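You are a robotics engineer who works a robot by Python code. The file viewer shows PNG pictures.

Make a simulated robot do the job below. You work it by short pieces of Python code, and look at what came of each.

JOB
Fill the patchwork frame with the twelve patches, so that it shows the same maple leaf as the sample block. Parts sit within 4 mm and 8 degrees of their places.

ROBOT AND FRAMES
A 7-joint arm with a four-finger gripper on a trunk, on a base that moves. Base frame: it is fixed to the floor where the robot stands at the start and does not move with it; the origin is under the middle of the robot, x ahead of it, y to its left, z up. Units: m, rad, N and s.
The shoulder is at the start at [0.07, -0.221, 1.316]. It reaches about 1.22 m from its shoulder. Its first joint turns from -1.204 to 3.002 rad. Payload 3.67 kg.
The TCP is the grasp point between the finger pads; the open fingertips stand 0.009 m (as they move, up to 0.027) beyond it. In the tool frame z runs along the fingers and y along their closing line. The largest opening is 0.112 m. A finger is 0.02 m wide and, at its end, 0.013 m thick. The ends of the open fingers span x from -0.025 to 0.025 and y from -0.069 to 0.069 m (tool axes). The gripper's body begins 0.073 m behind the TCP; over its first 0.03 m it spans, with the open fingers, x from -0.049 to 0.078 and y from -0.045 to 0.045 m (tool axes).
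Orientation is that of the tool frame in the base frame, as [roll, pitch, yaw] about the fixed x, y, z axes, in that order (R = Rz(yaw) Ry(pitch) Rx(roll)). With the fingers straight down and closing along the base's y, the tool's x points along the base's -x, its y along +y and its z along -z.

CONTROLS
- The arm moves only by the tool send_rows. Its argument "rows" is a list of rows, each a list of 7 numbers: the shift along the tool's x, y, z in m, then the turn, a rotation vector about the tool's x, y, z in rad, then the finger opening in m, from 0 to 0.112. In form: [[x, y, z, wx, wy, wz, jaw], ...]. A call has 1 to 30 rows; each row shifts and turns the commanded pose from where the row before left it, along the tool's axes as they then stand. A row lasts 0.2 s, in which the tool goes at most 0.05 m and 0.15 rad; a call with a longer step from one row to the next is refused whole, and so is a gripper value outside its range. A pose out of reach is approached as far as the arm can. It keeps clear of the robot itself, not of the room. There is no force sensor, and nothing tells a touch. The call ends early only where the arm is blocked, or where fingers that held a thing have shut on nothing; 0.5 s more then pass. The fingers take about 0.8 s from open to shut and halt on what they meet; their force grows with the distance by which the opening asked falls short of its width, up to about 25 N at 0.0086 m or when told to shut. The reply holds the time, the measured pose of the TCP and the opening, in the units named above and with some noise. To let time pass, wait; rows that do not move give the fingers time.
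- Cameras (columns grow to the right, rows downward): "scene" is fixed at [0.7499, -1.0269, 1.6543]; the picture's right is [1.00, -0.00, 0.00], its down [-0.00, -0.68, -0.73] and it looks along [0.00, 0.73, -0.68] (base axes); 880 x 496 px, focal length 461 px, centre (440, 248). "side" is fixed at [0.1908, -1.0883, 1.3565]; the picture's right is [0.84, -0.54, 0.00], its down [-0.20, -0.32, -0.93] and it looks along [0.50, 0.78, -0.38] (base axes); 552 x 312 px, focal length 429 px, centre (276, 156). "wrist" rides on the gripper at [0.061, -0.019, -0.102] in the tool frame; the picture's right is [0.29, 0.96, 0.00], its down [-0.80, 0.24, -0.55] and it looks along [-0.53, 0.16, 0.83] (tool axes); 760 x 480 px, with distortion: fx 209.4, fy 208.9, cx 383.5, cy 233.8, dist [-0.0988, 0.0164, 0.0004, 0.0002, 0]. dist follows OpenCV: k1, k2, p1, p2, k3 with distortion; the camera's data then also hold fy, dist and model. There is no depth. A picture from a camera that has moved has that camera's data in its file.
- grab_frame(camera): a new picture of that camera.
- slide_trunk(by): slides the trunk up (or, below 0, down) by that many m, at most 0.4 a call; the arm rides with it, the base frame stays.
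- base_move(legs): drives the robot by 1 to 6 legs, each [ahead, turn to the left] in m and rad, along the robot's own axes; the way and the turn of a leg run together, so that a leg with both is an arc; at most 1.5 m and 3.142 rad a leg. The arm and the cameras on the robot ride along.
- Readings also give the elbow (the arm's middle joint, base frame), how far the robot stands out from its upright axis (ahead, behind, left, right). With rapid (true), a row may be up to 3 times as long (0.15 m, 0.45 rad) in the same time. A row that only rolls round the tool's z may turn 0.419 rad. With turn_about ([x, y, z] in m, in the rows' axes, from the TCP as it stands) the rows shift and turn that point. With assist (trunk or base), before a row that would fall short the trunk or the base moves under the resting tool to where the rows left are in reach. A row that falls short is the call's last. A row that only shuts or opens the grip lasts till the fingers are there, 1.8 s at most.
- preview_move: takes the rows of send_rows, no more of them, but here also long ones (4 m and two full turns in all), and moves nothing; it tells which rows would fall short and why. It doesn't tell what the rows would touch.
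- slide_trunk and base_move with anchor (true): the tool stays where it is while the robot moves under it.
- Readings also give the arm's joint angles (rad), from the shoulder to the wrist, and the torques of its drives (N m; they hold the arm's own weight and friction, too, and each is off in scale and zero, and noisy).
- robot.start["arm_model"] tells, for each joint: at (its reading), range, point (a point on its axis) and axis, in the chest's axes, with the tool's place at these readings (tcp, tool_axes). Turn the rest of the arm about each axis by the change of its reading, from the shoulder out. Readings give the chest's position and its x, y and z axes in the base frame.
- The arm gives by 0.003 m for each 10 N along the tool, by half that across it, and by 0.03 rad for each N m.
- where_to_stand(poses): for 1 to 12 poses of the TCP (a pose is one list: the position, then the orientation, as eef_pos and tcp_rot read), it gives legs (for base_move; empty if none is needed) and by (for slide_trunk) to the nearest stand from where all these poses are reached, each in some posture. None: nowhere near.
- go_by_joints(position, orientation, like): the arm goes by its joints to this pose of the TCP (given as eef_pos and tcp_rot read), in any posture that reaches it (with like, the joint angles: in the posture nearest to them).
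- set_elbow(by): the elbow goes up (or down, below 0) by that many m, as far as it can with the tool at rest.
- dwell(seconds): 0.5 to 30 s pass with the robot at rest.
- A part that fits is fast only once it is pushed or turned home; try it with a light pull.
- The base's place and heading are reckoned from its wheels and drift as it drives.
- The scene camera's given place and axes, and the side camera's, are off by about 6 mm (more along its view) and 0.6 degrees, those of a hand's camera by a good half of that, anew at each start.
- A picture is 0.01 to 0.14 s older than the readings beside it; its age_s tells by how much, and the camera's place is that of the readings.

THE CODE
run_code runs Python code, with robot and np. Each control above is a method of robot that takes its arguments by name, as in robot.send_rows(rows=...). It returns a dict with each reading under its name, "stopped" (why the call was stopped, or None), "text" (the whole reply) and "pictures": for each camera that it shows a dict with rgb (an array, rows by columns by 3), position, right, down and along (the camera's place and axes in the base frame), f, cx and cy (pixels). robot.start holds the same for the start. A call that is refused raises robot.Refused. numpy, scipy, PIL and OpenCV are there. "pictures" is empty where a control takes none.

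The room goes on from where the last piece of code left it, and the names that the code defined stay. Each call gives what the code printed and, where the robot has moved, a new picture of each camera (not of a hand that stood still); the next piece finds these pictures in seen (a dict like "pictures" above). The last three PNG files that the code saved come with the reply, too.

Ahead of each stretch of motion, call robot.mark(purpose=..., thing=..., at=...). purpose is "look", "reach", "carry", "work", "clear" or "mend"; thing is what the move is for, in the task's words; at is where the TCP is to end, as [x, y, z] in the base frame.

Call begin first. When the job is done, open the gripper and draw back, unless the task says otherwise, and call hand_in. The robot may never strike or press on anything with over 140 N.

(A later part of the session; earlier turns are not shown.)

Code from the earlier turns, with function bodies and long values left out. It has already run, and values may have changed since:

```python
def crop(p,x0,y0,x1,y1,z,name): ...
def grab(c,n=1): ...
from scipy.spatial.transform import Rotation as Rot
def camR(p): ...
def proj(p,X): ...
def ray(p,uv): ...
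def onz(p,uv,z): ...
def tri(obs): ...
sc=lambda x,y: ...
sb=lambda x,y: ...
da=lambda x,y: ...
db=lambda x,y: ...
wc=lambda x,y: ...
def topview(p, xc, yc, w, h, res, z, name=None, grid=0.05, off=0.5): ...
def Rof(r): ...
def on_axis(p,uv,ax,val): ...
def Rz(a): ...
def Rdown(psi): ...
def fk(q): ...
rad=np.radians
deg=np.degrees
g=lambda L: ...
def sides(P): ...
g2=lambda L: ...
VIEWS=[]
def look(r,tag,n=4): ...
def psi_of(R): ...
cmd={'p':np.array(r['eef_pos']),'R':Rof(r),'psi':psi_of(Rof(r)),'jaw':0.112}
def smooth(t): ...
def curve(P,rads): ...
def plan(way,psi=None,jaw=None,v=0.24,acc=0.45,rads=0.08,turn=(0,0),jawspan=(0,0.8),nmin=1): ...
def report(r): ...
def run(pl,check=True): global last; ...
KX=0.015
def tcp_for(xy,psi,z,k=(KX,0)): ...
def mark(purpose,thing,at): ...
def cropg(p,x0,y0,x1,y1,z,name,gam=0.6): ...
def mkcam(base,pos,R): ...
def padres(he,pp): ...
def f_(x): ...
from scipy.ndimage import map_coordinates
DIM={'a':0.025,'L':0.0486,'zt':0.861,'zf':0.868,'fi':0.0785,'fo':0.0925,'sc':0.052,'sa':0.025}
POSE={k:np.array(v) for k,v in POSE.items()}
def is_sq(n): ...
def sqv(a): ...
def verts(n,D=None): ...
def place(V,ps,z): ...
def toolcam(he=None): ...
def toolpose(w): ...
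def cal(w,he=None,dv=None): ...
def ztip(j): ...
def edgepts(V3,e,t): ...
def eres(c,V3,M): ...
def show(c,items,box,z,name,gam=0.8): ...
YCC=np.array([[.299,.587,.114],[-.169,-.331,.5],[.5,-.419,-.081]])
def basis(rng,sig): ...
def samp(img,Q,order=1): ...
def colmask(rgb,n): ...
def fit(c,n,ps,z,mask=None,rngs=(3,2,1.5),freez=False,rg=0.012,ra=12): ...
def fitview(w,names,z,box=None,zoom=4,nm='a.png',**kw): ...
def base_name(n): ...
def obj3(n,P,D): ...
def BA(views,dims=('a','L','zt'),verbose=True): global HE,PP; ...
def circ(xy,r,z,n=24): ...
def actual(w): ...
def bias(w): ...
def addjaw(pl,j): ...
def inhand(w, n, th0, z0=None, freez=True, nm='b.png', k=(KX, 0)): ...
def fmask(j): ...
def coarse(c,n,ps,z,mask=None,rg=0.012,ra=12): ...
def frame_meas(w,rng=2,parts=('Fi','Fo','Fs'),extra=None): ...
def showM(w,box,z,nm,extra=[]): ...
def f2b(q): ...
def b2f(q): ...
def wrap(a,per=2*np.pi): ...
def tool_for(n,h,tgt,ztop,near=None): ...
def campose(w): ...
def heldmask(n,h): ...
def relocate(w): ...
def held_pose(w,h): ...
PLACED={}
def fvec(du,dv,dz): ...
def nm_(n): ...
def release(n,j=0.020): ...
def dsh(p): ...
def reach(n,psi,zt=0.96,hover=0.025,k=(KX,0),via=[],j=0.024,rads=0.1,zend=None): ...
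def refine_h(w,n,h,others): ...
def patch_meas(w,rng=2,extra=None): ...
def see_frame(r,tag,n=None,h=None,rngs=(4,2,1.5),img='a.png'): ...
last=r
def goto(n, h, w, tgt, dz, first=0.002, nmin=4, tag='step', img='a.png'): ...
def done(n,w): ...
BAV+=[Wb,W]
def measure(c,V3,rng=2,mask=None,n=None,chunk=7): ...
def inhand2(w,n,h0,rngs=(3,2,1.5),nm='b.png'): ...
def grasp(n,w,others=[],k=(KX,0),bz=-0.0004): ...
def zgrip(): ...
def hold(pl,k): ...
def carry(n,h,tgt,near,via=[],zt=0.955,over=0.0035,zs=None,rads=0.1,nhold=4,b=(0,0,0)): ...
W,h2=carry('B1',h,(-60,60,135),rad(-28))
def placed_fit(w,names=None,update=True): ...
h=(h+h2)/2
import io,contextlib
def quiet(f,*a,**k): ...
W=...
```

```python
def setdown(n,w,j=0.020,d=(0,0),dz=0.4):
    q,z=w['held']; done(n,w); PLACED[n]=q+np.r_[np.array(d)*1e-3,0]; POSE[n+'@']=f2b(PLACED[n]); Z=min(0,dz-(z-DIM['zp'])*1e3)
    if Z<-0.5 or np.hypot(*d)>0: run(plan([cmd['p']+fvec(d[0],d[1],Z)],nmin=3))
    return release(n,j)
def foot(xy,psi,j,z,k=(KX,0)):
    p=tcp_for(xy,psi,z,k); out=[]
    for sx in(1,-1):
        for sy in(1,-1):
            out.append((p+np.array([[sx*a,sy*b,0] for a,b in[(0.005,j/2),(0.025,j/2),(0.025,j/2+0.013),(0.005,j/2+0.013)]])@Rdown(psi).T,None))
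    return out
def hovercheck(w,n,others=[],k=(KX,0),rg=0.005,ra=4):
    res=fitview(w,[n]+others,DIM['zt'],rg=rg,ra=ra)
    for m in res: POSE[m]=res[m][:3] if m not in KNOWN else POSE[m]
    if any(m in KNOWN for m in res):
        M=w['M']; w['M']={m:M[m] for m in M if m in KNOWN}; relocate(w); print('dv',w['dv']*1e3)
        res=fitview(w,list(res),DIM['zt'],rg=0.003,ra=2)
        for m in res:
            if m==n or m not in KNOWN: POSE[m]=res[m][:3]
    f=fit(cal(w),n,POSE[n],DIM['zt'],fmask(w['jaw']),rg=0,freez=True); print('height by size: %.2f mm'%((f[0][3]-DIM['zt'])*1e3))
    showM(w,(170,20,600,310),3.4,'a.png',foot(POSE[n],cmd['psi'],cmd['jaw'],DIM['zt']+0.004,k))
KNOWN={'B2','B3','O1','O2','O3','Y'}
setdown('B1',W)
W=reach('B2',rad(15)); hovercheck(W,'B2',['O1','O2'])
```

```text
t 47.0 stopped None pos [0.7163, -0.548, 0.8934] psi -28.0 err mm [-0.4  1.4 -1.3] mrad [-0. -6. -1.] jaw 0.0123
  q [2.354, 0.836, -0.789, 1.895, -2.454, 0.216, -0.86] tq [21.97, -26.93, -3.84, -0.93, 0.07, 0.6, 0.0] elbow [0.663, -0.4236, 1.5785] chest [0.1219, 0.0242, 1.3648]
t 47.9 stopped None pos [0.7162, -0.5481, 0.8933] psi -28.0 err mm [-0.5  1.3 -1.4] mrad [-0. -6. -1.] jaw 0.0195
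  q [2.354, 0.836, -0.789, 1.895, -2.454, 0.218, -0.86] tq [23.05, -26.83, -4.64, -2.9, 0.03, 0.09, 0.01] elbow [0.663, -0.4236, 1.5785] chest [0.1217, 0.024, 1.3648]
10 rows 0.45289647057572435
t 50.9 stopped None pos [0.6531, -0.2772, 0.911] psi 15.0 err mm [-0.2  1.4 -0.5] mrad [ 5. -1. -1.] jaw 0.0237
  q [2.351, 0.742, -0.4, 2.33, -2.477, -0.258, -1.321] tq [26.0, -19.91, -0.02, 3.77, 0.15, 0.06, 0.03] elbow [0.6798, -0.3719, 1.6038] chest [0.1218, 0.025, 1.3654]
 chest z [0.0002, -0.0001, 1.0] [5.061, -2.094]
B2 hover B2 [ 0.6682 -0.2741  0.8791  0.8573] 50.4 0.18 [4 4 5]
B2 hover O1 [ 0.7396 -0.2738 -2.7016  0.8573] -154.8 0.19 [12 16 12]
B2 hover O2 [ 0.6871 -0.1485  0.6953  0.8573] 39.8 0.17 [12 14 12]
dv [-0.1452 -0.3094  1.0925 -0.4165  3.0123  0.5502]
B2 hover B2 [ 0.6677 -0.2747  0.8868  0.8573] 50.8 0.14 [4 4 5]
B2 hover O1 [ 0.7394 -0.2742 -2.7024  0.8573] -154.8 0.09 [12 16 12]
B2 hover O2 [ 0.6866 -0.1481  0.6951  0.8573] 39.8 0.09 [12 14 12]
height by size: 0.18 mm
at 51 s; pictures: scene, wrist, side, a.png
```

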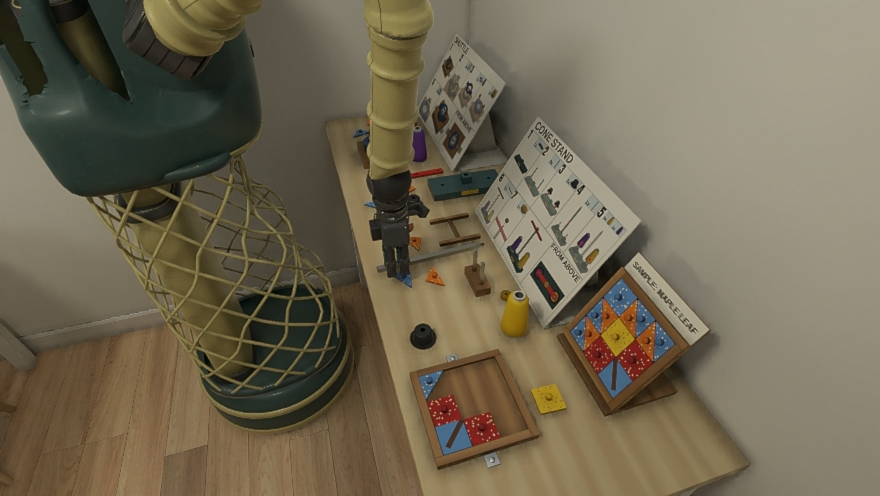

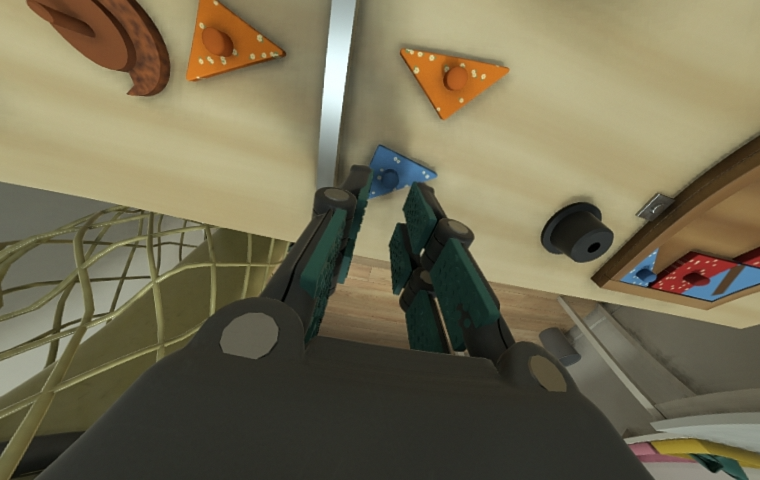

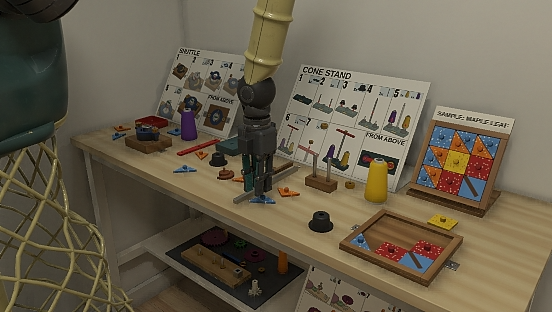

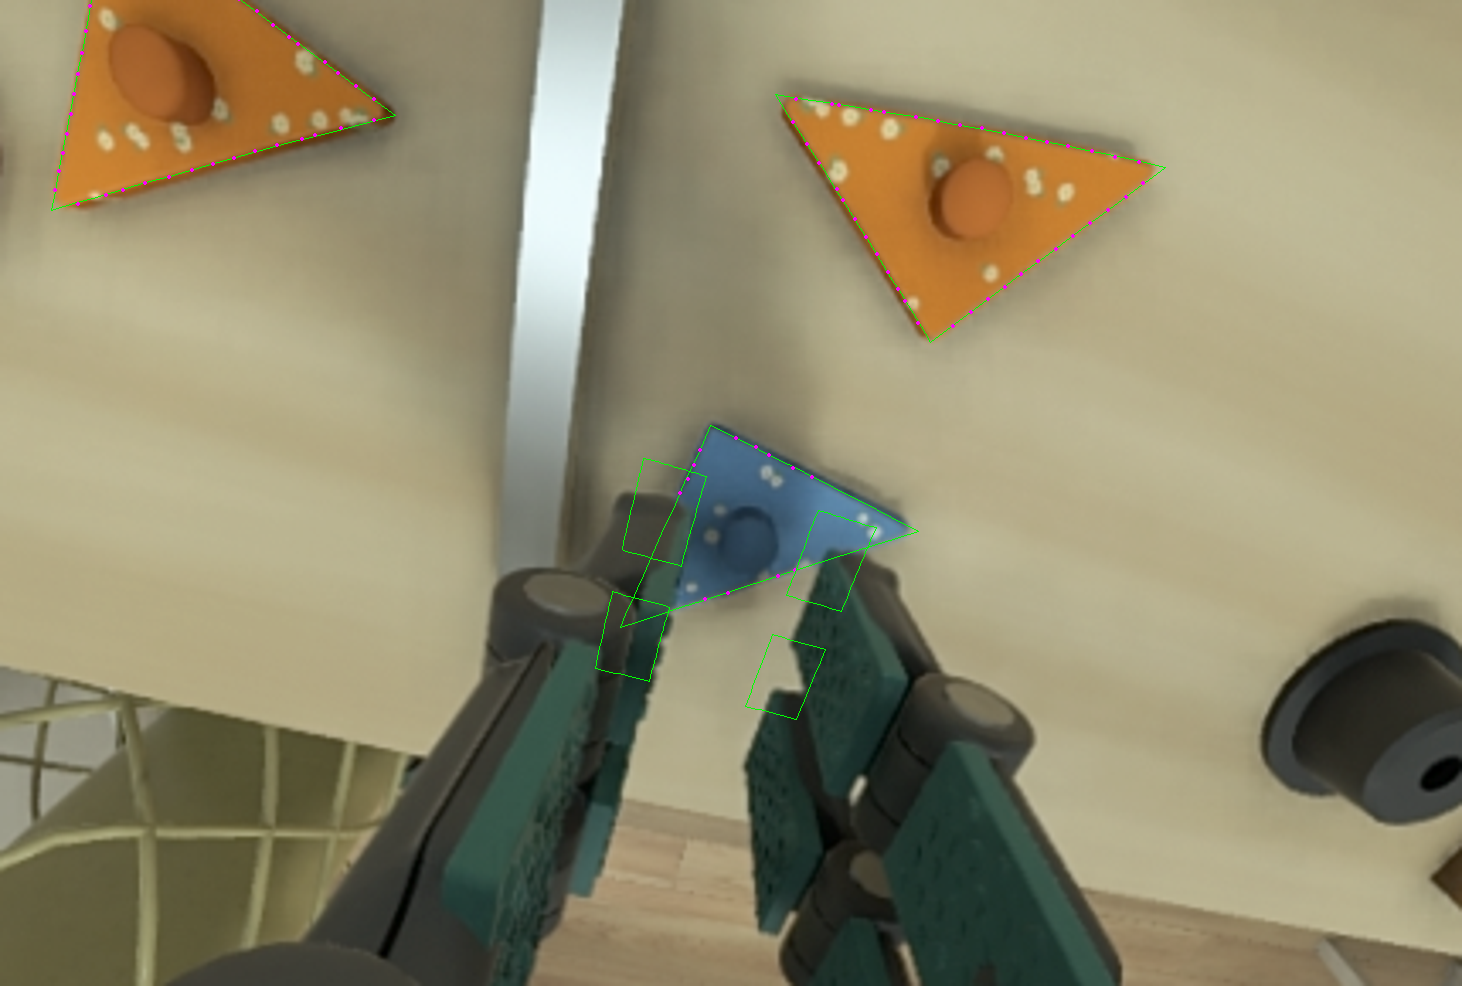

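```python
BAV.append(W)
Wg,h=grasp('B2',W,['O1','O2'],bz=0)
assert 0.011<last['grip_width']<0.0135
W,h2=carry('B2',h,(60,-60,-45),rad(-64),over=0.008)
for i in range(5):
    r=robot.dwell(seconds=0.5); W=quiet(see_frame,r,'dw','B2',h,img=None); q,z=W['held']
    print(r['time_s'],(q[:2]*1e3).round(2),round((z-DIM['zp'])*1e3,2),'bias',(bias(W)*1e3).round(2),r['chest axes'][2],r['chest position'],r['joint angles'][:4],r['elbow'])
```

```text
bias [-0.0864  1.2892  0.3565]
t 53.3 stopped None pos [0.6531, -0.2777, 0.886] psi 15.0 err mm [-0.2  2.1 -0.3] mrad [ 4.  1. -1.] jaw 0.0122
  q [2.292, 0.785, -0.358, 2.297, -2.491, -0.286, -1.325] tq [25.55, -18.0, 0.63, 4.68, 0.14, 0.15, 0.03] elbow [0.6905, -0.3851, 1.5736] chest [0.122, 0.0245, 1.3654]
B2 grip O1 [ 0.7395 -0.2738 -2.7027  0.8573] -154.9 0.17 [14 18 14]
B2 grip O2 [ 0.687  -0.1483  0.696   0.8573] 39.9 0.21 [12 14 10]
knob was at [ 13.9736   0.5051 -29.6263] bias [1.1969 1.0143 0.6694]
in hand B2 [ 14.32  -0.42 -29.62] 36.84 expected [ 13.97   0.1  -29.63] 35.84 0.2 [2 0 7]
18 rows
t 58.9 stopped None pos [0.8766, -0.6215, 0.9094] psi -64.9 err mm [0.3 3.1 0.2] mrad [ 4. -3. -1.] jaw 0.0122
  q [1.887, 0.62, -0.845, 1.443, -2.098, 0.756, -0.195] tq [32.83, -12.0, -13.63, -5.19, 0.06, 0.01, 0.04] elbow [0.7617, -0.2948, 1.4676] chest [0.1222, 0.0245, 1.3653]
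[3.316, -3.142]
 dv [-0.2  0.3 -1.  -2.3  3.1  0.6] bias [-0.39  2.13 -0.6 ] {'Fi': (11, 0.06), 'Fo': (38, 0.12), 'Fs': (25, 0.13), 'R1@': (15, 0.15), 'R2@': (5, 0.11)} chest z [0.0005, -0.0006, 1.0]
 held at [ 59.38 -57.96] angle -45.07 top over final 13.67 mm
in hand B2 [ 14.39  -0.46 -29.46] 35.72 expected [ 14.32  -0.42 -29.62] 36.84 0.34 [1 2 9]
59.4 [ 59.01 -59.54] 11.8 bias [-0.23  0.4  -2.41] [0.0012, -0.0019, 1.0] [0.1223, 0.0224, 1.3652] [1.885, 0.621, -0.845, 1.442] [0.7621, -0.3, 1.4677]
59.9 [ 59.16 -58.16] 13.23 bias [-0.54  1.85 -1.04] [0.0007, -0.0008, 1.0] [0.122, 0.0229, 1.3651] [1.887, 0.621, -0.845, 1.443] [0.7577, -0.2982, 1.4688]
60.4 [ 58.87 -59.37] 11.79 bias [-0.39  0.45 -2.4 ] [0.001, -0.0014, 1.0] [0.1214, 0.0242, 1.3654] [1.885, 0.623, -0.843, 1.442] [0.7618, -0.2972, 1.4693]
61.0 [ 59.14 -58.24] 13.0 bias [-0.51  1.76 -1.26] [0.0005, -0.0004, 1.0] [0.1208, 0.0248, 1.3655] [1.885, 0.621, -0.845, 1.442] [0.7618, -0.2972, 1.4693]
61.5 [ 59.   -59.17] 12.07 bias [-0.34  0.78 -2.16] [0.0008, -0.0011, 1.0] [0.1219, 0.0241, 1.3655] [1.885, 0.623, -0.843, 1.442] [0.7618, -0.2972, 1.4693]
at 61 s; pictures: scene, wrist, side, b.png, a.png
```

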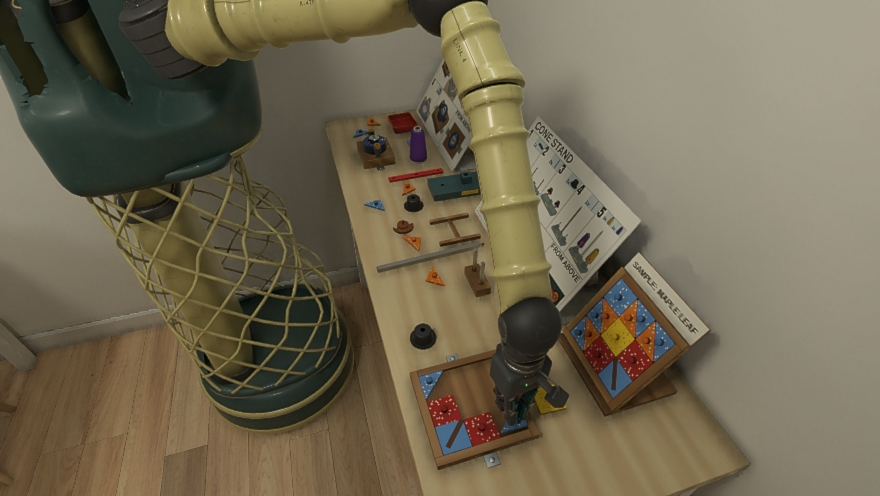

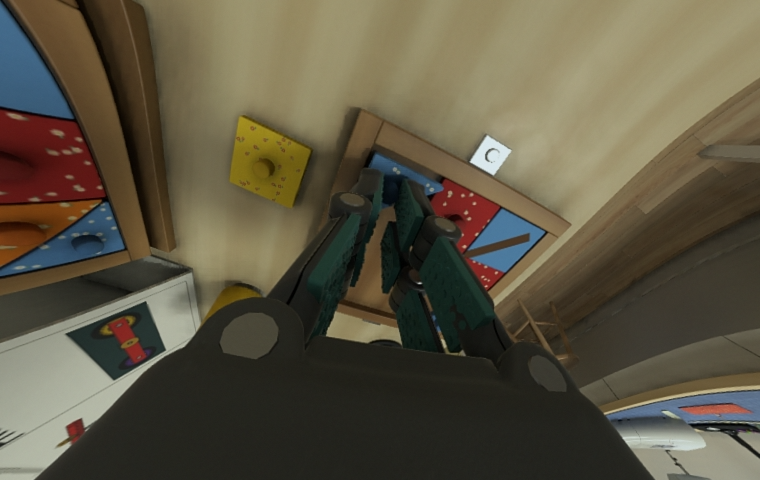

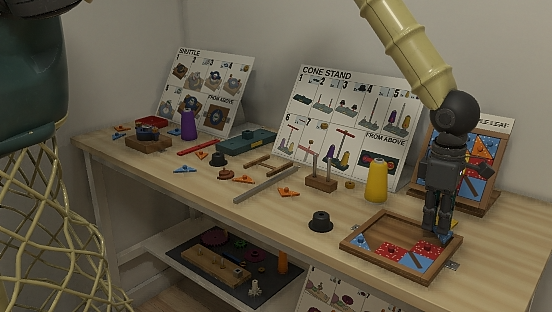

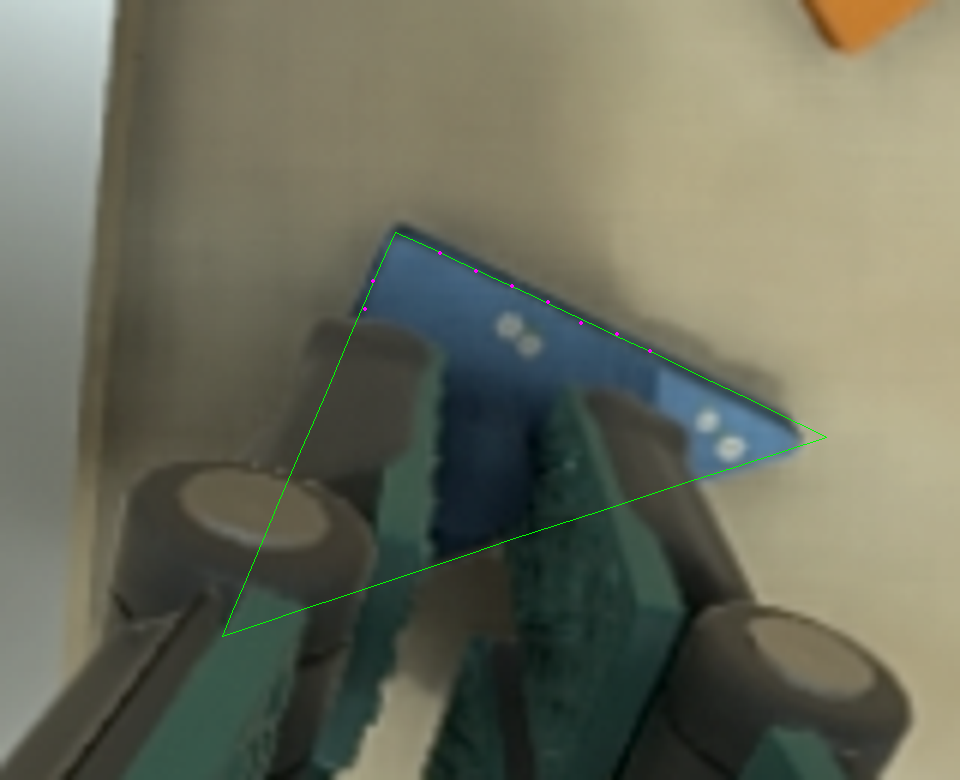

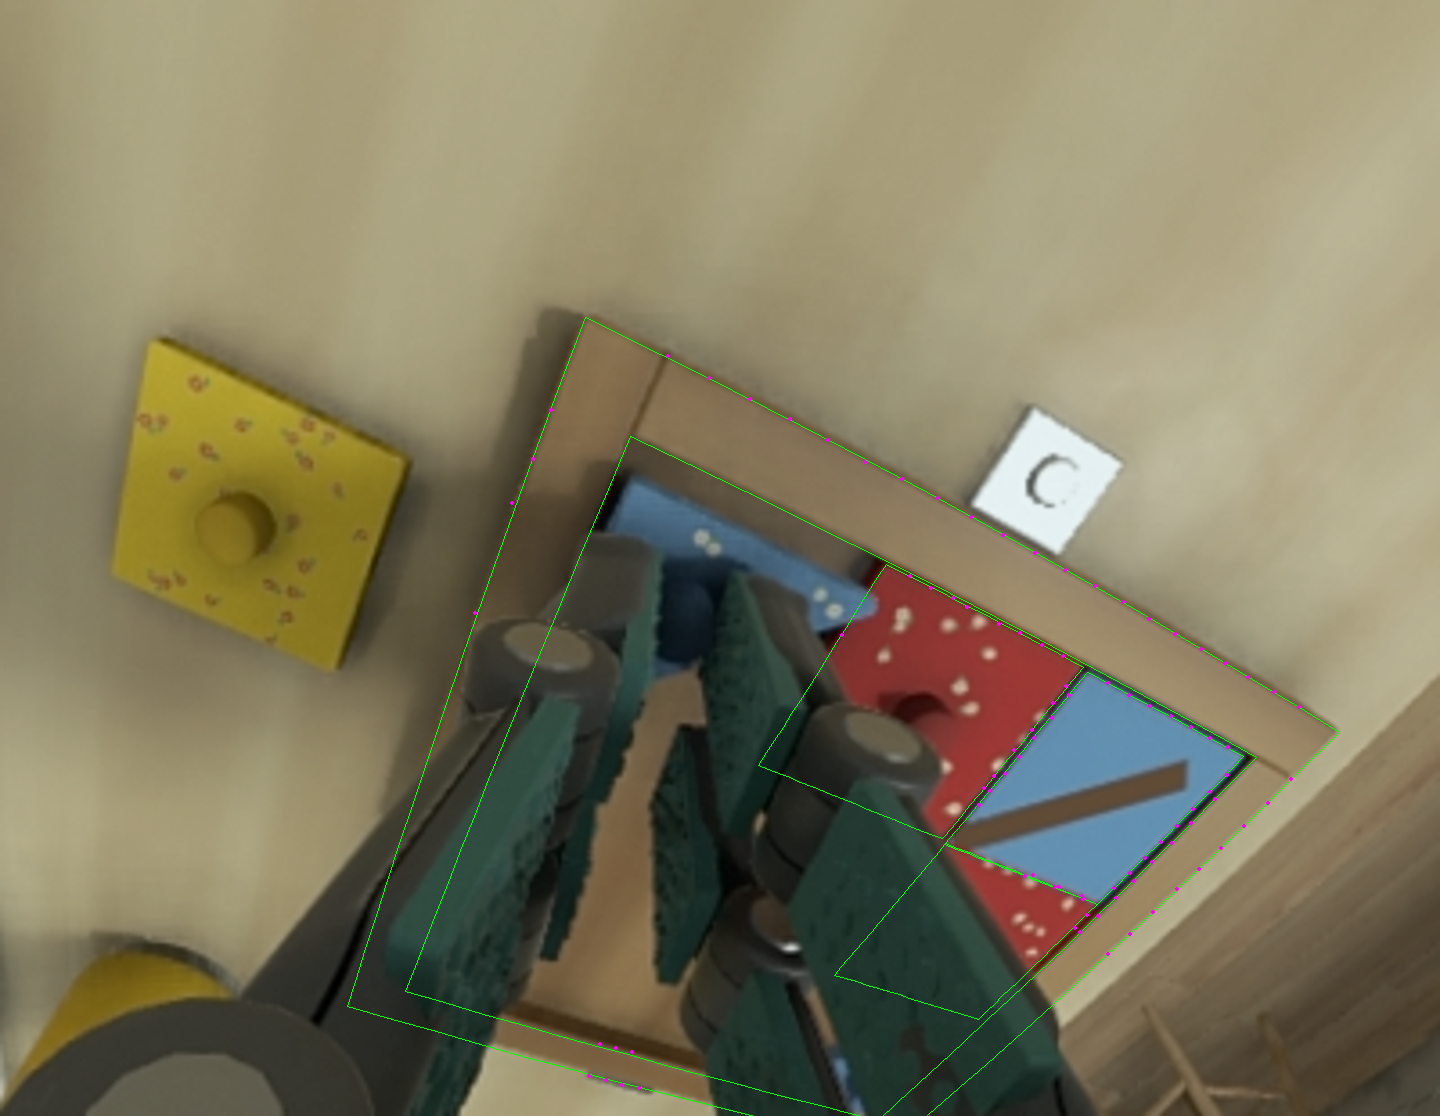

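```python
def measure(c,V3,rng=2,mask=None,n=None,chunk=7):
    img=c['rgb'].astype(np.float32); H,Wd=img.shape[:2]; out=[]; ts,T0,Ww,QY=basis(rng,0.65); QC=basis(rng,0.9)[3]; top=None
    if n is not None and n not in('Fi','Fo'):
        wt=np.random.RandomState(0).dirichlet(np.ones(len(V3))*0.4,600); uv=proj(c,wt@V3); col=samp(img,uv); k=colmask(col,n)
        if mask is not None: k&=map_coordinates(mask,[uv[:,1]-.5,uv[:,0]-.5],order=0,mode='nearest')==0
        if k.sum()<15: return None
        top=np.median(col[k],0)
    for e in range(len(V3)):
        uv=proj(c,edgepts(V3,np.full(12,e),np.linspace(0,1,12))); N=int(np.clip(np.linalg.norm(np.diff(uv,axis=0),axis=1).sum(),14,150))
        m=0.06 if len(V3)==4 else min(0.14,(rng+3.5)/N); Tt=np.linspace(m,1-m,N); E=np.full(N,e)
        X=edgepts(V3,E,Tt); uv=proj(c,X); tg=proj(c,edgepts(V3,E,Tt+1e-3))-uv; tg/=np.linalg.norm(tg,axis=1)[:,None]; nr=np.c_[-tg[:,1],tg[:,0]]
        cc=(X-c['position'])@camR(c); ok=(cc[:,2]>0.02)&(np.hypot(cc[:,0],cc[:,1])<2.3*cc[:,2])&(uv[:,0]>5)&(uv[:,0]<Wd-5)&(uv[:,1]>5)&(uv[:,1]<H-5)
        Q=uv[:,None]+nr[:,None]*ts[None,:,None]
        if mask is not None: ok&=map_coordinates(mask,[Q[...,1]-.5,Q[...,0]-.5],order=0,mode='nearest')[:,np.abs(ts)<1.6].max(1)==0
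        idx=np.where(ok)[0]
        if len(idx)<4: continue
        prof=samp(img,Q)
        for runi in np.split(idx,np.where(np.diff(idx)>1)[0]+1):
            if len(runi)<4: continue
            for ch in np.array_split(runi,max(1,len(runi)//(chunk if len(idx)>20 else 4))):
                if top is not None:
                    pi=prof[ch][:,ts<-rng+0.3]; sc_=pi@top/(top@top); dev=np.linalg.norm(pi-sc_[...,None]*top,axis=2)/(sc_*np.linalg.norm(top)+1)
                    ch=ch[(dev.max(1)<0.17)&(sc_.min(1)>0.5)&(sc_.max(1)<2.0)]
                    if len(ch)<2: continue
                P=np.median(prof[ch],0); ref=P[:4].mean(0)
                if np.linalg.norm(P-ref,axis=1).max()<18: continue
                Yv=np.r_[P,[1.0*ref],[0.5*0.42*ref],[0.01*P[-1]]]@YCC.T
                cost=(Yv**2).sum()-((Yv[:,0]@QY)**2).sum(1)-((Yv[:,1]@QC)**2).sum(1)-((Yv[:,2]@QC)**2).sum(1)
                k=cost.argmin()
                if abs(T0[k])>rng-0.05: continue
                i=ch[len(ch)//2]; out.append((e,Tt[i],*(uv[i]+nr[i]*T0[k]),*nr[i],Ww[k]))
    return np.array(out) if len(out)>=3 else None
def see_frame(r,tag,n=None,h=None,rngs=(4,2,1.5),img='a.png'):
    w=look(r,tag); ex=heldmask(n,h) if n else None
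    for rn in rngs: frame_meas(w,rn,extra=ex); relocate(w)
    w['M'].update(patch_meas(w,1.5,ex))
    if n!='Y' and 'Y' not in PLACED:
        M=measure(cal(w),obj3('Y',POSE,DIM),2,fmask(w['jaw']),'Y')
        if M is not None: w['M']['Y']=M
    relocate(w)
    print(' dv',(w['dv']*1e3).round(1),'bias',(bias(w)*1e3).round(2),{k:(len(M),round(float(np.median(np.abs(eres(cal(w),obj3(k,POSE,DIM),M)))),2)) for k,M in w['M'].items()},'chest z',r['chest axes'][2])
    if n:
        q,z=held_pose(w,h); w['held']=(q,z); print(' held at',(q[:2]*1e3).round(2),'angle',deg(wrap(q[2])).round(2),'top over final %.2f mm'%((z-DIM['zp'])*1e3))
    if img: showM(w,(200,20,600,330),3.6,img)
    return w
def meanheld(ws,h):
    H=[held_pose(w,h) for w in ws]; q=np.mean([a[0] for a in H],0); q[2]=H[0][0][2]+np.mean([wrap(a[0][2]-H[0][0][2]) for a in H]); z=np.mean([a[1] for a in H])
    print('mean held',(q[:2]*1e3).round(2),deg(wrap(q[2])).round(2),round((z-DIM['zp'])*1e3,2),'mean bias',(np.mean([bias(w) for w in ws],0)*1e3).round(2)); return {'held':(q,z)}
h0=np.array([0.01397,0.0001,rad(35.84),-0.02963])
h=np.mean([inhand2(w,'B2',h0,nm=nm) for w,nm in((Wg,'b.png'),(W,None))],0)
W=goto('B2',h,meanheld(VIEWS[-4:],h),(61.3,-61.1,-45),1.0,first=0.003,tag='in',nmin=7)
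```

```text
in hand B2 [ 14.17   0.02 -29.68] 35.06 expected [ 13.97   0.1  -29.63] 35.84 0.3 [2 2 9]
in hand B2 [ 14.35  -0.35 -29.48] 35.62 expected [ 13.97   0.1  -29.63] 35.84 0.38 [2 2 9]
mean held [ 59.29 -58.65] -46.61 12.57 mean bias [-0.45  1.21 -1.71]
move [ 1.61 -2.51] -11.57 turn 1.61
t 64.0 stopped None pos [0.8787, -0.6254, 0.8951] psi -63.2 err mm [ 0.1  1.2 -2.5] mrad [ 3. -0. -7.] jaw 0.0122
  q [1.861, 0.635, -0.826, 1.417, -2.098, 0.756, -0.213] tq [34.31, -11.45, -12.8, -5.11, 0.12, -0.05, 0.11] elbow [0.7601, -0.302, 1.4559] chest [0.1217, 0.0245, 1.3655]
 dv [-0.2  0.3 -0.4  2.1  1.2  2.4] bias [-0.96  0.33 -2.12] {'Fi': (7, 0.07), 'Fo': (33, 0.14), 'Fs': (21, 0.23), 'R1@': (17, 0.17), 'Y': (31, 0.07)} chest z [0.0007, -0.0008, 1.0]
 held at [ 60.57 -61.75] angle -45.15 top over final 0.58 mm
 miss (u,v,z,angle) [-0.73 -0.65 -0.42 -0.15]
at 64 s; pictures: scene, wrist, side, b.png, a.png
```

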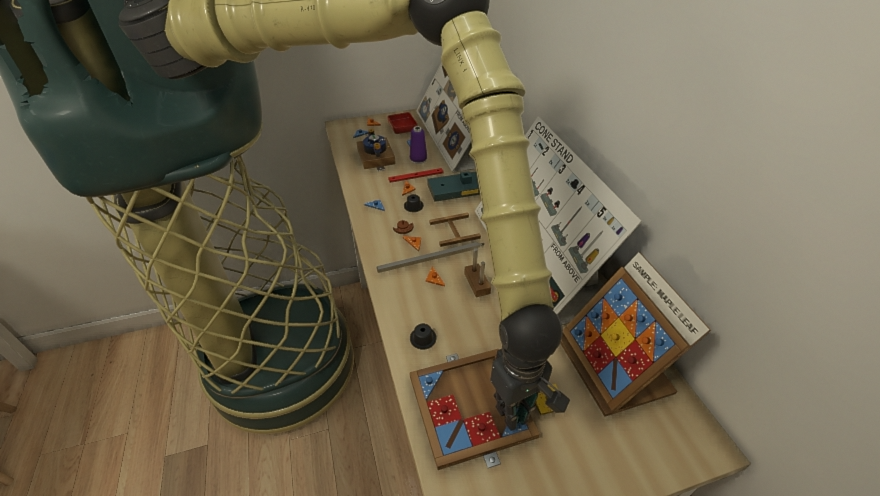

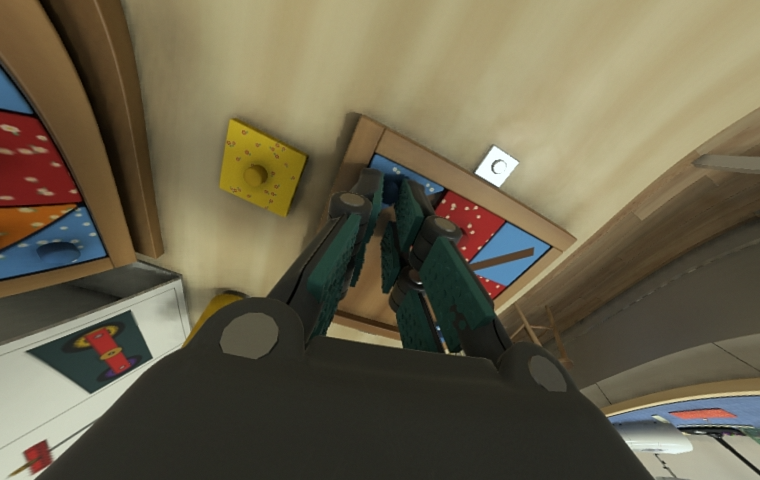

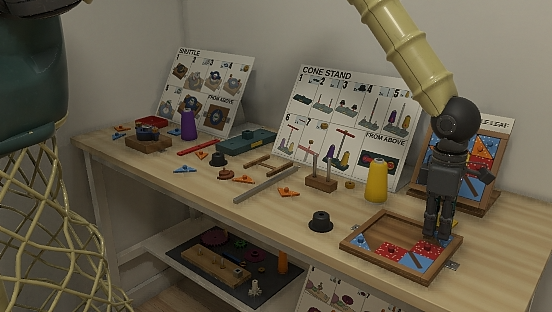

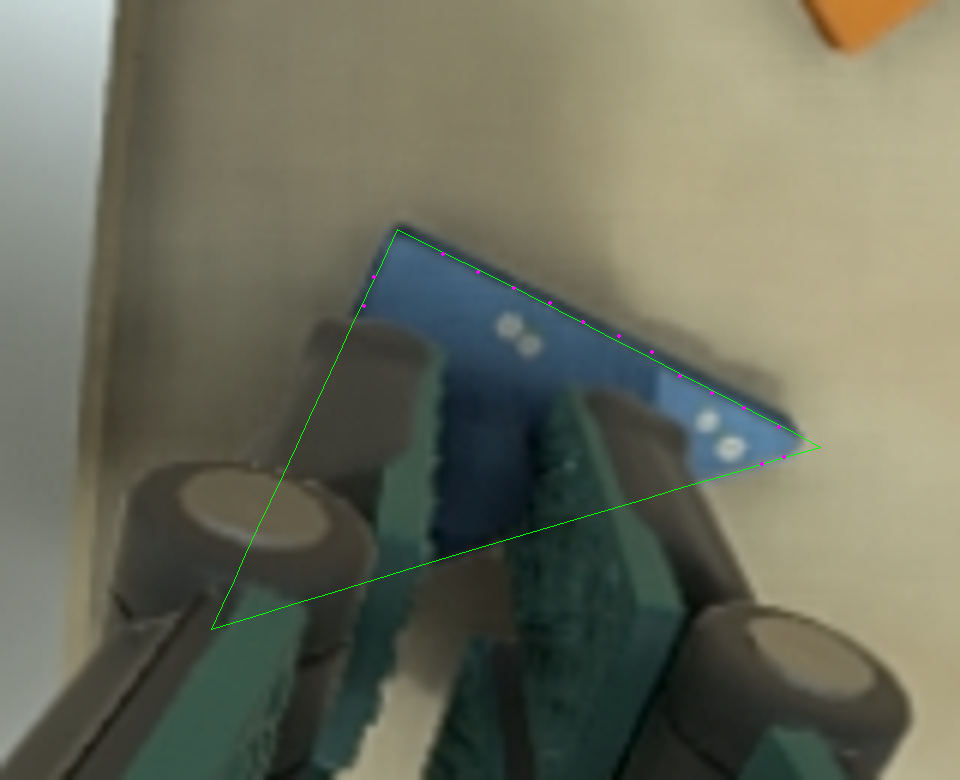

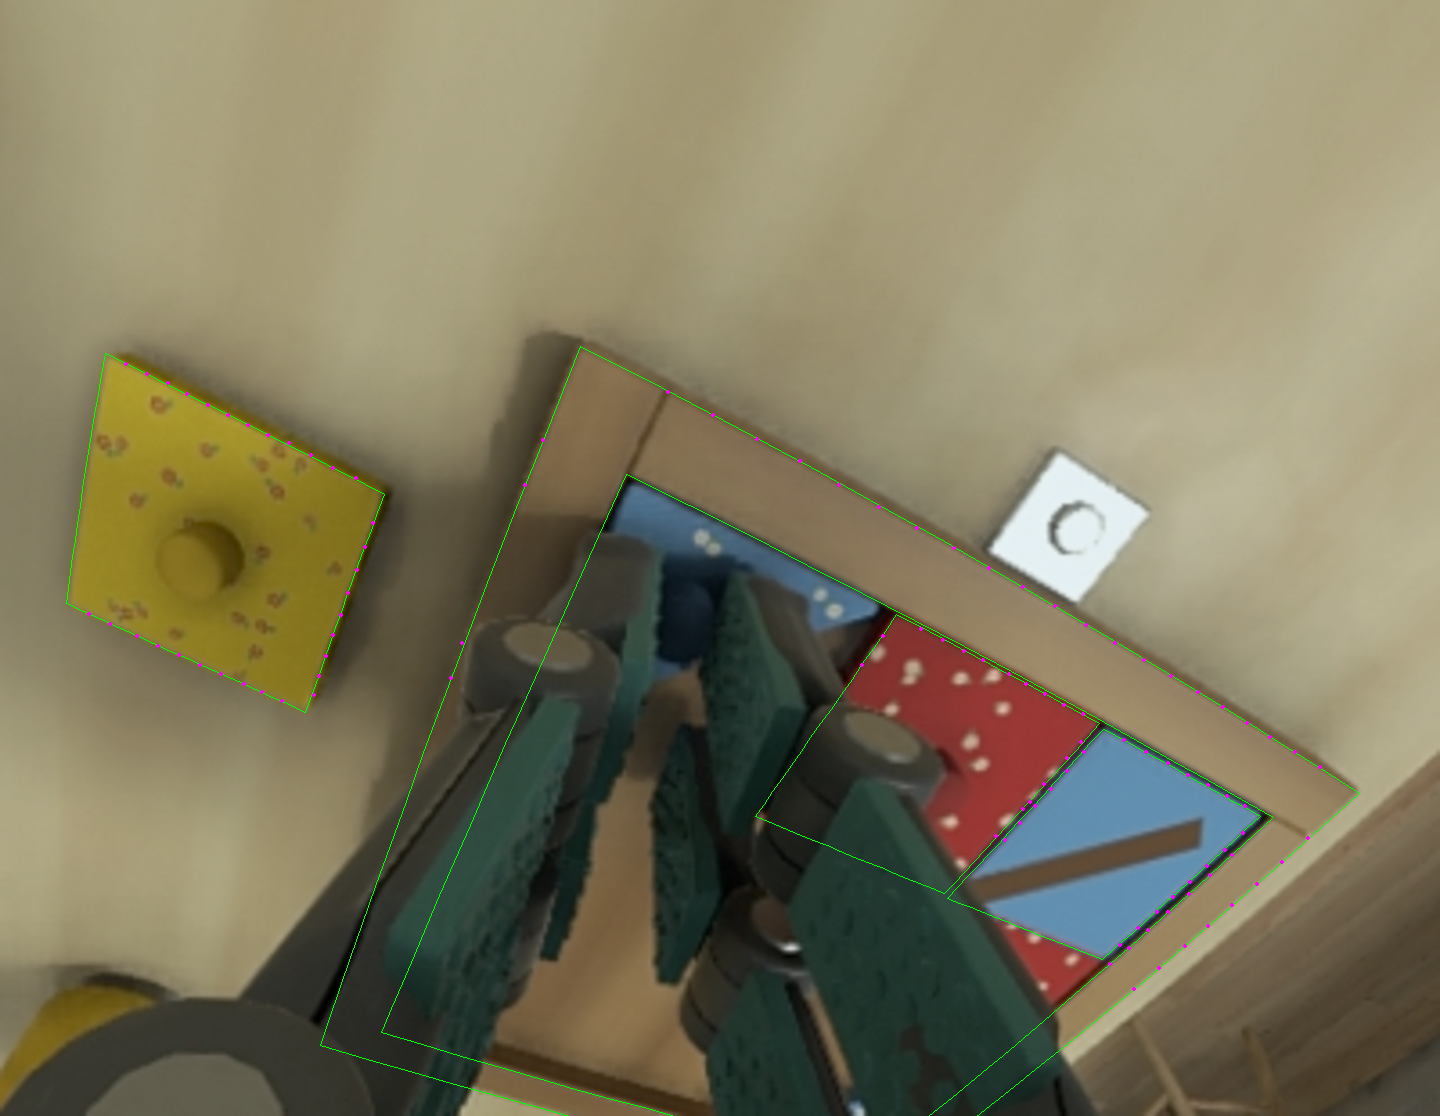

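```python
def knobclear(uv,psi,j=0.020,k=(KX,0),extra={}):
    b=f2b([uv[0]*1e-3,uv[1]*1e-3,0]); p=tcp_for(b,psi,0,k); out={}
    for n,q in {**PLACED,**{m:np.r_[np.array(v)*1e-3,0] for m,v in extra.items()}}.items():
        x,y,_=np.abs(Rdown(psi).T@(np.r_[f2b(q)[:2],0]-p))
        out[n]=round(float(np.hypot(max(0.005-x,x-0.025,0),max(0.004-y,y-j/2-0.013,0))-0.006)*1e3,1)
    return dict(sorted(out.items(),key=lambda a:a[1])[:3])
setdown('B2',W)
for ps in (-48,-38,-28,-18): print(ps,knobclear((43.3,-43.8),rad(ps)))
W=reach('O1',POSE['O1'][2]+np.pi); hovercheck(W,'O1',['O2'])
```

```text
t 64.5 stopped None pos [0.8798, -0.6253, 0.8973] psi -63.2 err mm [ 1.2  1.3 -0.3] mrad [ 3. -0.  3.] jaw 0.0195
  q [1.861, 0.635, -0.826, 1.415, -2.101, 0.757, -0.218] tq [33.38, -11.58, -13.1, -4.97, 0.14, 0.04, -0.01] elbow [0.7609, -0.3045, 1.4553] chest [0.1212, 0.0249, 1.3654]
-48 {'B2': 7.6, 'R1': 13.7, 'R2': 53.7}
-38 {'B2': 8.6, 'R1': 11.5, 'R2': 52.3}
-28 {'R1': 7.7, 'B2': 9.3, 'R2': 53.3}
-18 {'R1': 2.9, 'B2': 8.4, 'R2': 56.5}
19 rows 0.5169842266010571
t 68.9 stopped None pos [0.7251, -0.2799, 0.912] psi 25.2 err mm [-0.8  0.7  0.5] mrad [ 2. -3. -4.] jaw 0.0237
  q [2.276, 0.593, -0.391, 2.189, -2.47, -0.066, -1.401] tq [32.19, -17.09, -1.53, 0.98, 0.13, -0.02, -0.06] elbow [0.7094, -0.2986, 1.6119] chest [0.121, 0.0252, 1.365]
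 chest z [0.0005, -0.0004, 1.0] [5.411, -1.92]
O1 hover O1 [ 0.7394 -0.2739 -2.7049  0.8573] -155.0 0.1 [ 5 12  3]
O1 hover O2 [ 0.6868 -0.1484  0.6958  0.8573] 39.9 0.19 [ 9 12 11]
dv [ 0.4626 -0.417   0.1602  1.8365  8.3877 -1.123 ]
O1 hover O1 [ 0.7394 -0.2741 -2.7054  0.8573] -155.0 0.14 [ 4 13  3]
O1 hover O2 [ 0.6866 -0.1482  0.6914  0.8573] 39.6 0.07 [ 9 11 11]
height by size: -0.39 mm
at 69 s; pictures: scene, wrist, side, a.png
```

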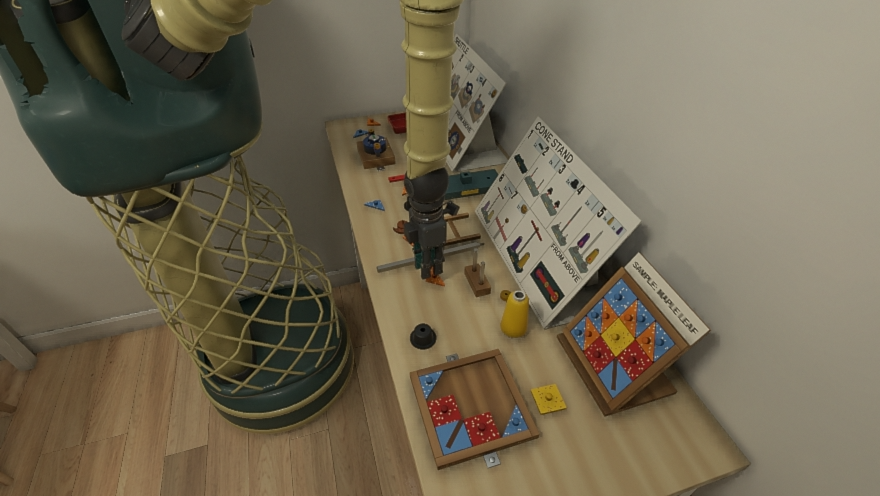

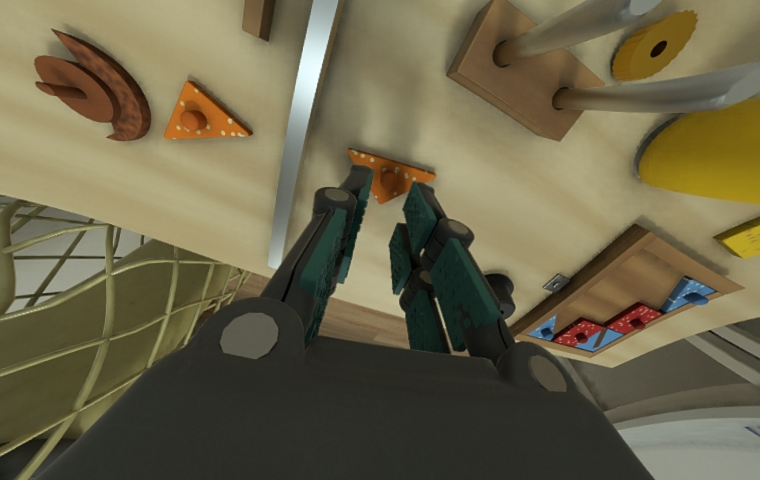

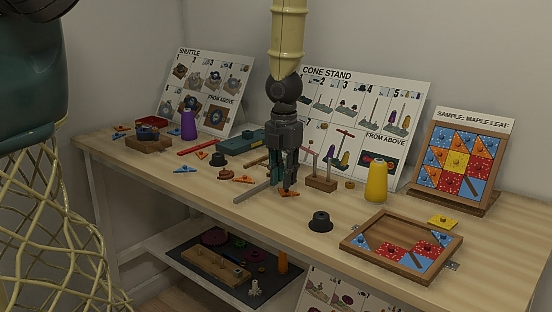

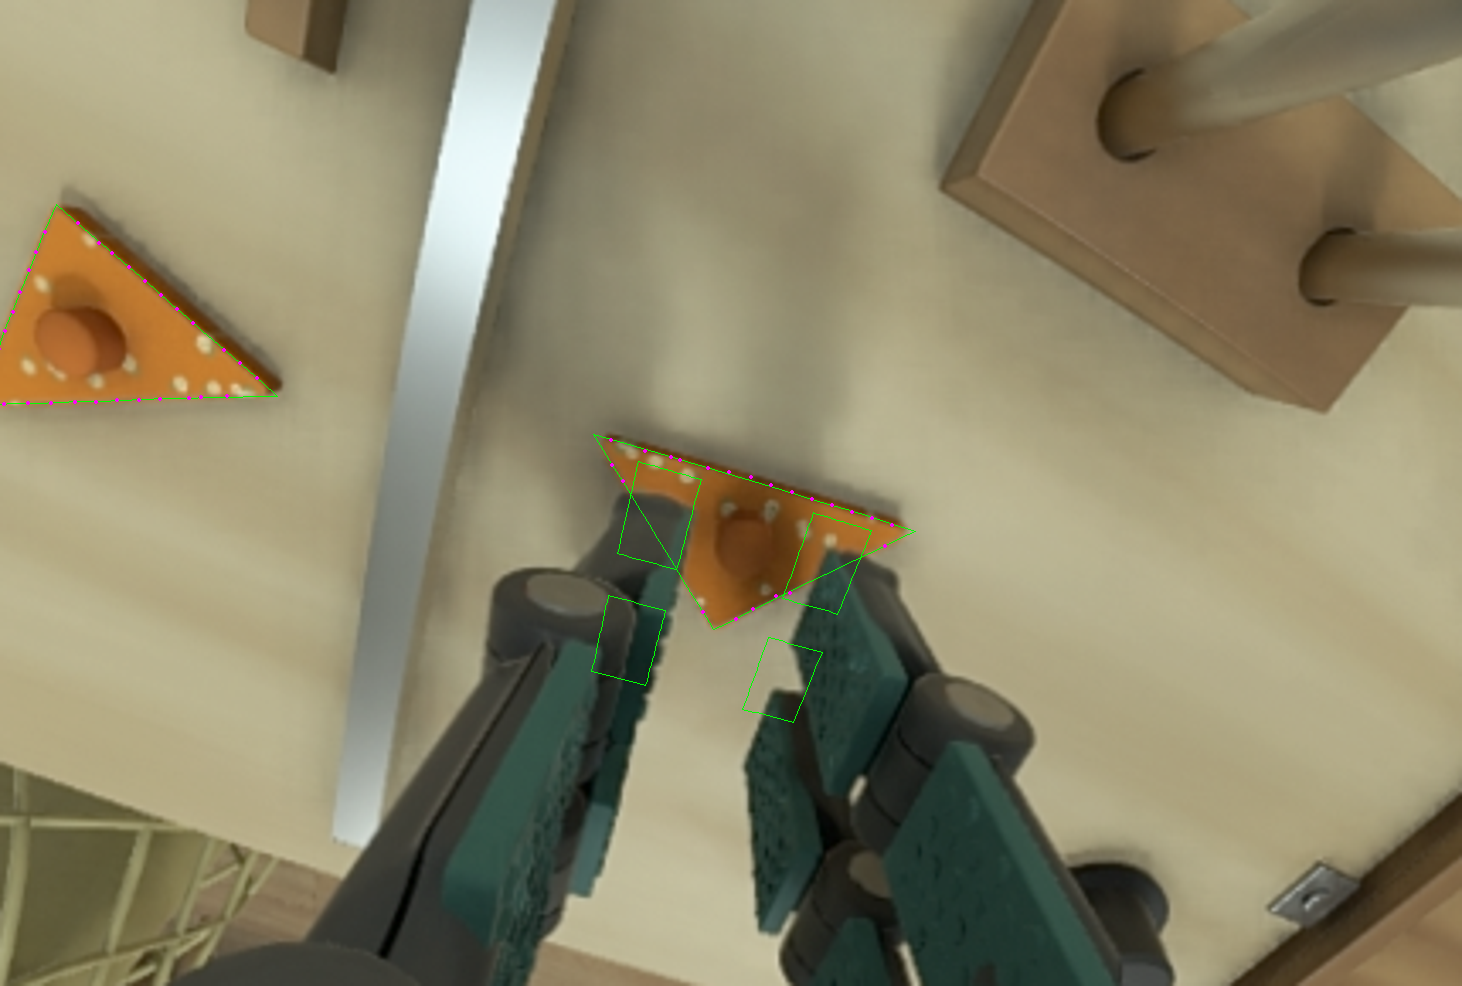

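```python
BAV.append(W)
def settle(n,h,k=2,first=0.5):
    ws=[]
    for i in range(k):
        r=robot.dwell(seconds=first if i==0 else 0.5); w=quiet(see_frame,r,'dw',n,h,img=None); q,z=w['held']; ws.append(w)
        print(r['time_s'],(q[:2]*1e3).round(2),deg(wrap(q[2])).round(2),round((z-DIM['zp'])*1e3,2),'bias',(bias(w)*1e3).round(2),r['chest axes'][2])
    return ws
Wg,h=grasp('O1',W,['O2'],bz=0.3)
assert 0.011<last['grip_width']<0.0135
W,h2=carry('O1',h,(43.4,-43.0,135),rad(-28),over=0.004,b=(-0.5,1.1,-1.3),nhold=2)
placed_fit(W,['B2']); ws=[W]+settle('O1',h,1); mh=meanheld(ws,(h+h2)/2)
```

```text
bias [ 0.8017  0.8494 -0.2056]
time_s: 70.2
eef_pos: [0.726, -0.2789, 0.883]
tcp_rot: [3.141, -0.006, 0.435]
grip_width: 0.0237
joint angles: [2.222, 0.637, -0.347, 2.161, -2.475, -0.105, -1.408]
joint torques: [30.0, -16.04, -0.39, 2.37, 0.12, 0.11, 0.16]
elbow: [0.7171, -0.3087, 1.5871]
joints allow a turn about the tool's z of: [5.411, -1.92]
trunk travel left (down, up): [-0.813, 0.027]
robot x, y, heading: [0.1226, 0.0226, 0.403]
stands out: [0.525, 0.28, 0.3, 0.629]
chest position: [0.1207, 0.0249, 1.365]
chest axes: [[0.9208, 0.39, 0.0], [-0.39, 0.9208, 0.0007], [0.0003, -0.0006, 1.0]]
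stopped in row 5: the arm was blocked; the commanded pose is now the measured one
Traceback (most recent call last):
  File "code46", line 9, in <module>
    Wg,h=grasp('O1',W,['O2'],bz=0.3)
         ~~~~~^^^^^^^^^^^^^^^^^^^^^^
  File "code37", line 46, in grasp
    r=run(addjaw(plan([tg-b],v=0.1,acc=0.2),0.007)); w=look(r,n+' grip')
  File "code10", line 55, in run
    if r['stopped']: print(r['text']); raise RuntimeError('stopped')
                                       ^^^^^^^^^^^^^^^^^^^^^^^^^^^^^
RuntimeError: stopped
at 70 s; pictures: scene, wrist, side
```

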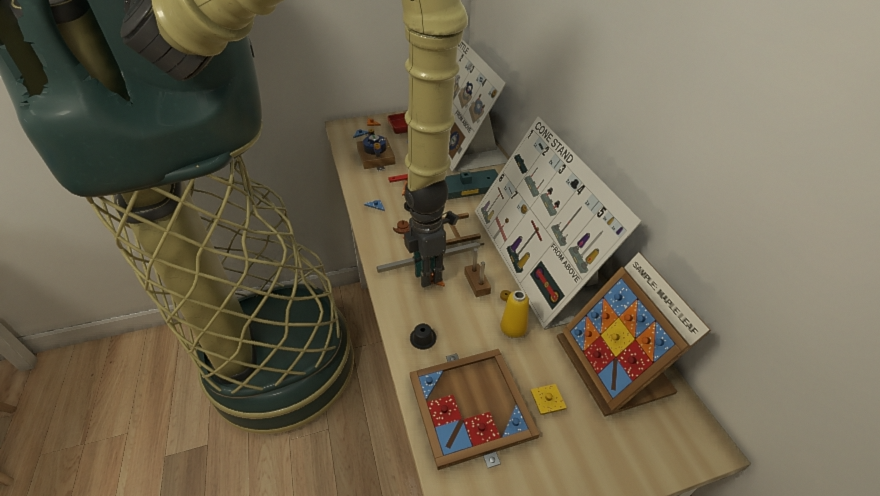

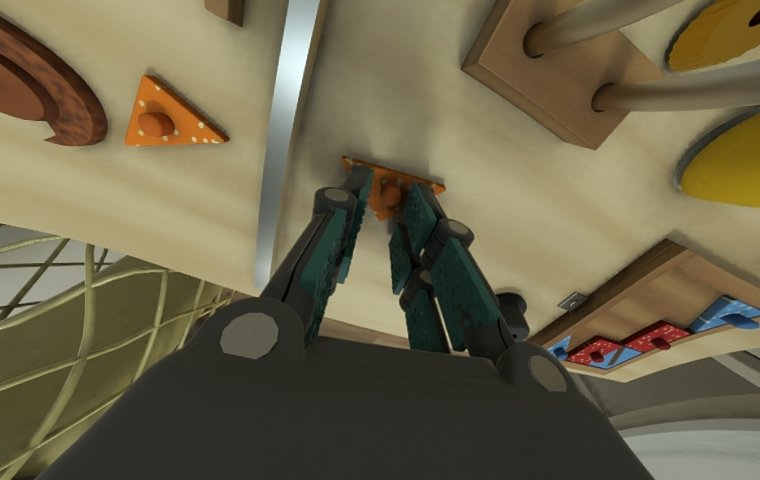

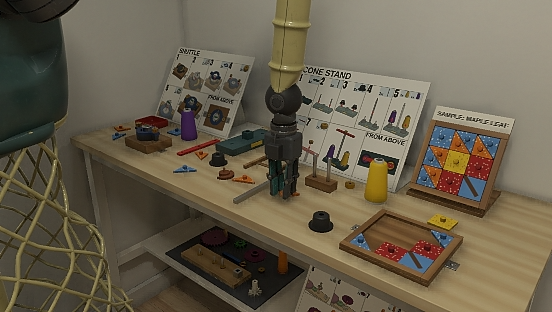

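```python
_run=run
def run(pl,check=True):
    zs=[s_['p'][2] for s_ in pl[1]]
    assert min(zs)>min(DIM['zt']+0.027,cmd['p'][2]-1e-6),'plan goes too low: %.4f'%min(zs)
    for s_ in pl[1]:
        q=b2f([*s_['p'][:2],0])
        if max(abs(q[0]),abs(q[1]))<0.1: assert s_['p'][2]>DIM['zp']+0.0262,'too low over the frame'
    return _run(pl,check)
W=look(last,'O1 blocked')
res=fitview(W,['O1','O2'],DIM['zt'],rg=0.004,ra=2); relocate(W); print(W['dv']*1e3,actual(W)[0],toolpose(W)[0],'over patch',actual(W)[0][2]-DIM['zt'])
showM(W,(100,40,520,280),3.5,'a.png')
p_,R_=toolpose(W); cmd.update(p=p_,R=R_,psi=psi_of(R_),jaw=0.024); print(cmd,Rot.from_matrix(R_@Rdown(cmd['psi']).T).as_rotvec())
Sn=grab('scene',3); crop(Sn,340,170,580,480,4,'b.png')
```

```text
O1 blocked O1 [ 0.74   -0.2738 -2.7044  0.8573] -155.0 0.15 [4 5 2]
O1 blocked O2 [ 0.6874 -0.1485  0.6954  0.8573] 39.8 0.2 [10 13 15]
[-0.3188 -0.4346  0.2003  1.576   8.3303 -1.5394] [ 0.726  -0.2798  0.8842] [ 0.7263 -0.2794  0.884 ] over patch 0.026886324342552115
{'p': array([ 0.7263, -0.2794,  0.884 ]), 'R': array([[ 0.9071,  0.421 ,  0.0052],
       [ 0.421 , -0.9071,  0.0024],
       [ 0.0057, -0.    , -1.    ]]), 'psi': np.float64(0.4345051010713018), 'jaw': 0.024} [ 0.0024 -0.0052  0.    ]
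at 70 s; pictures: a.png, b.png
```

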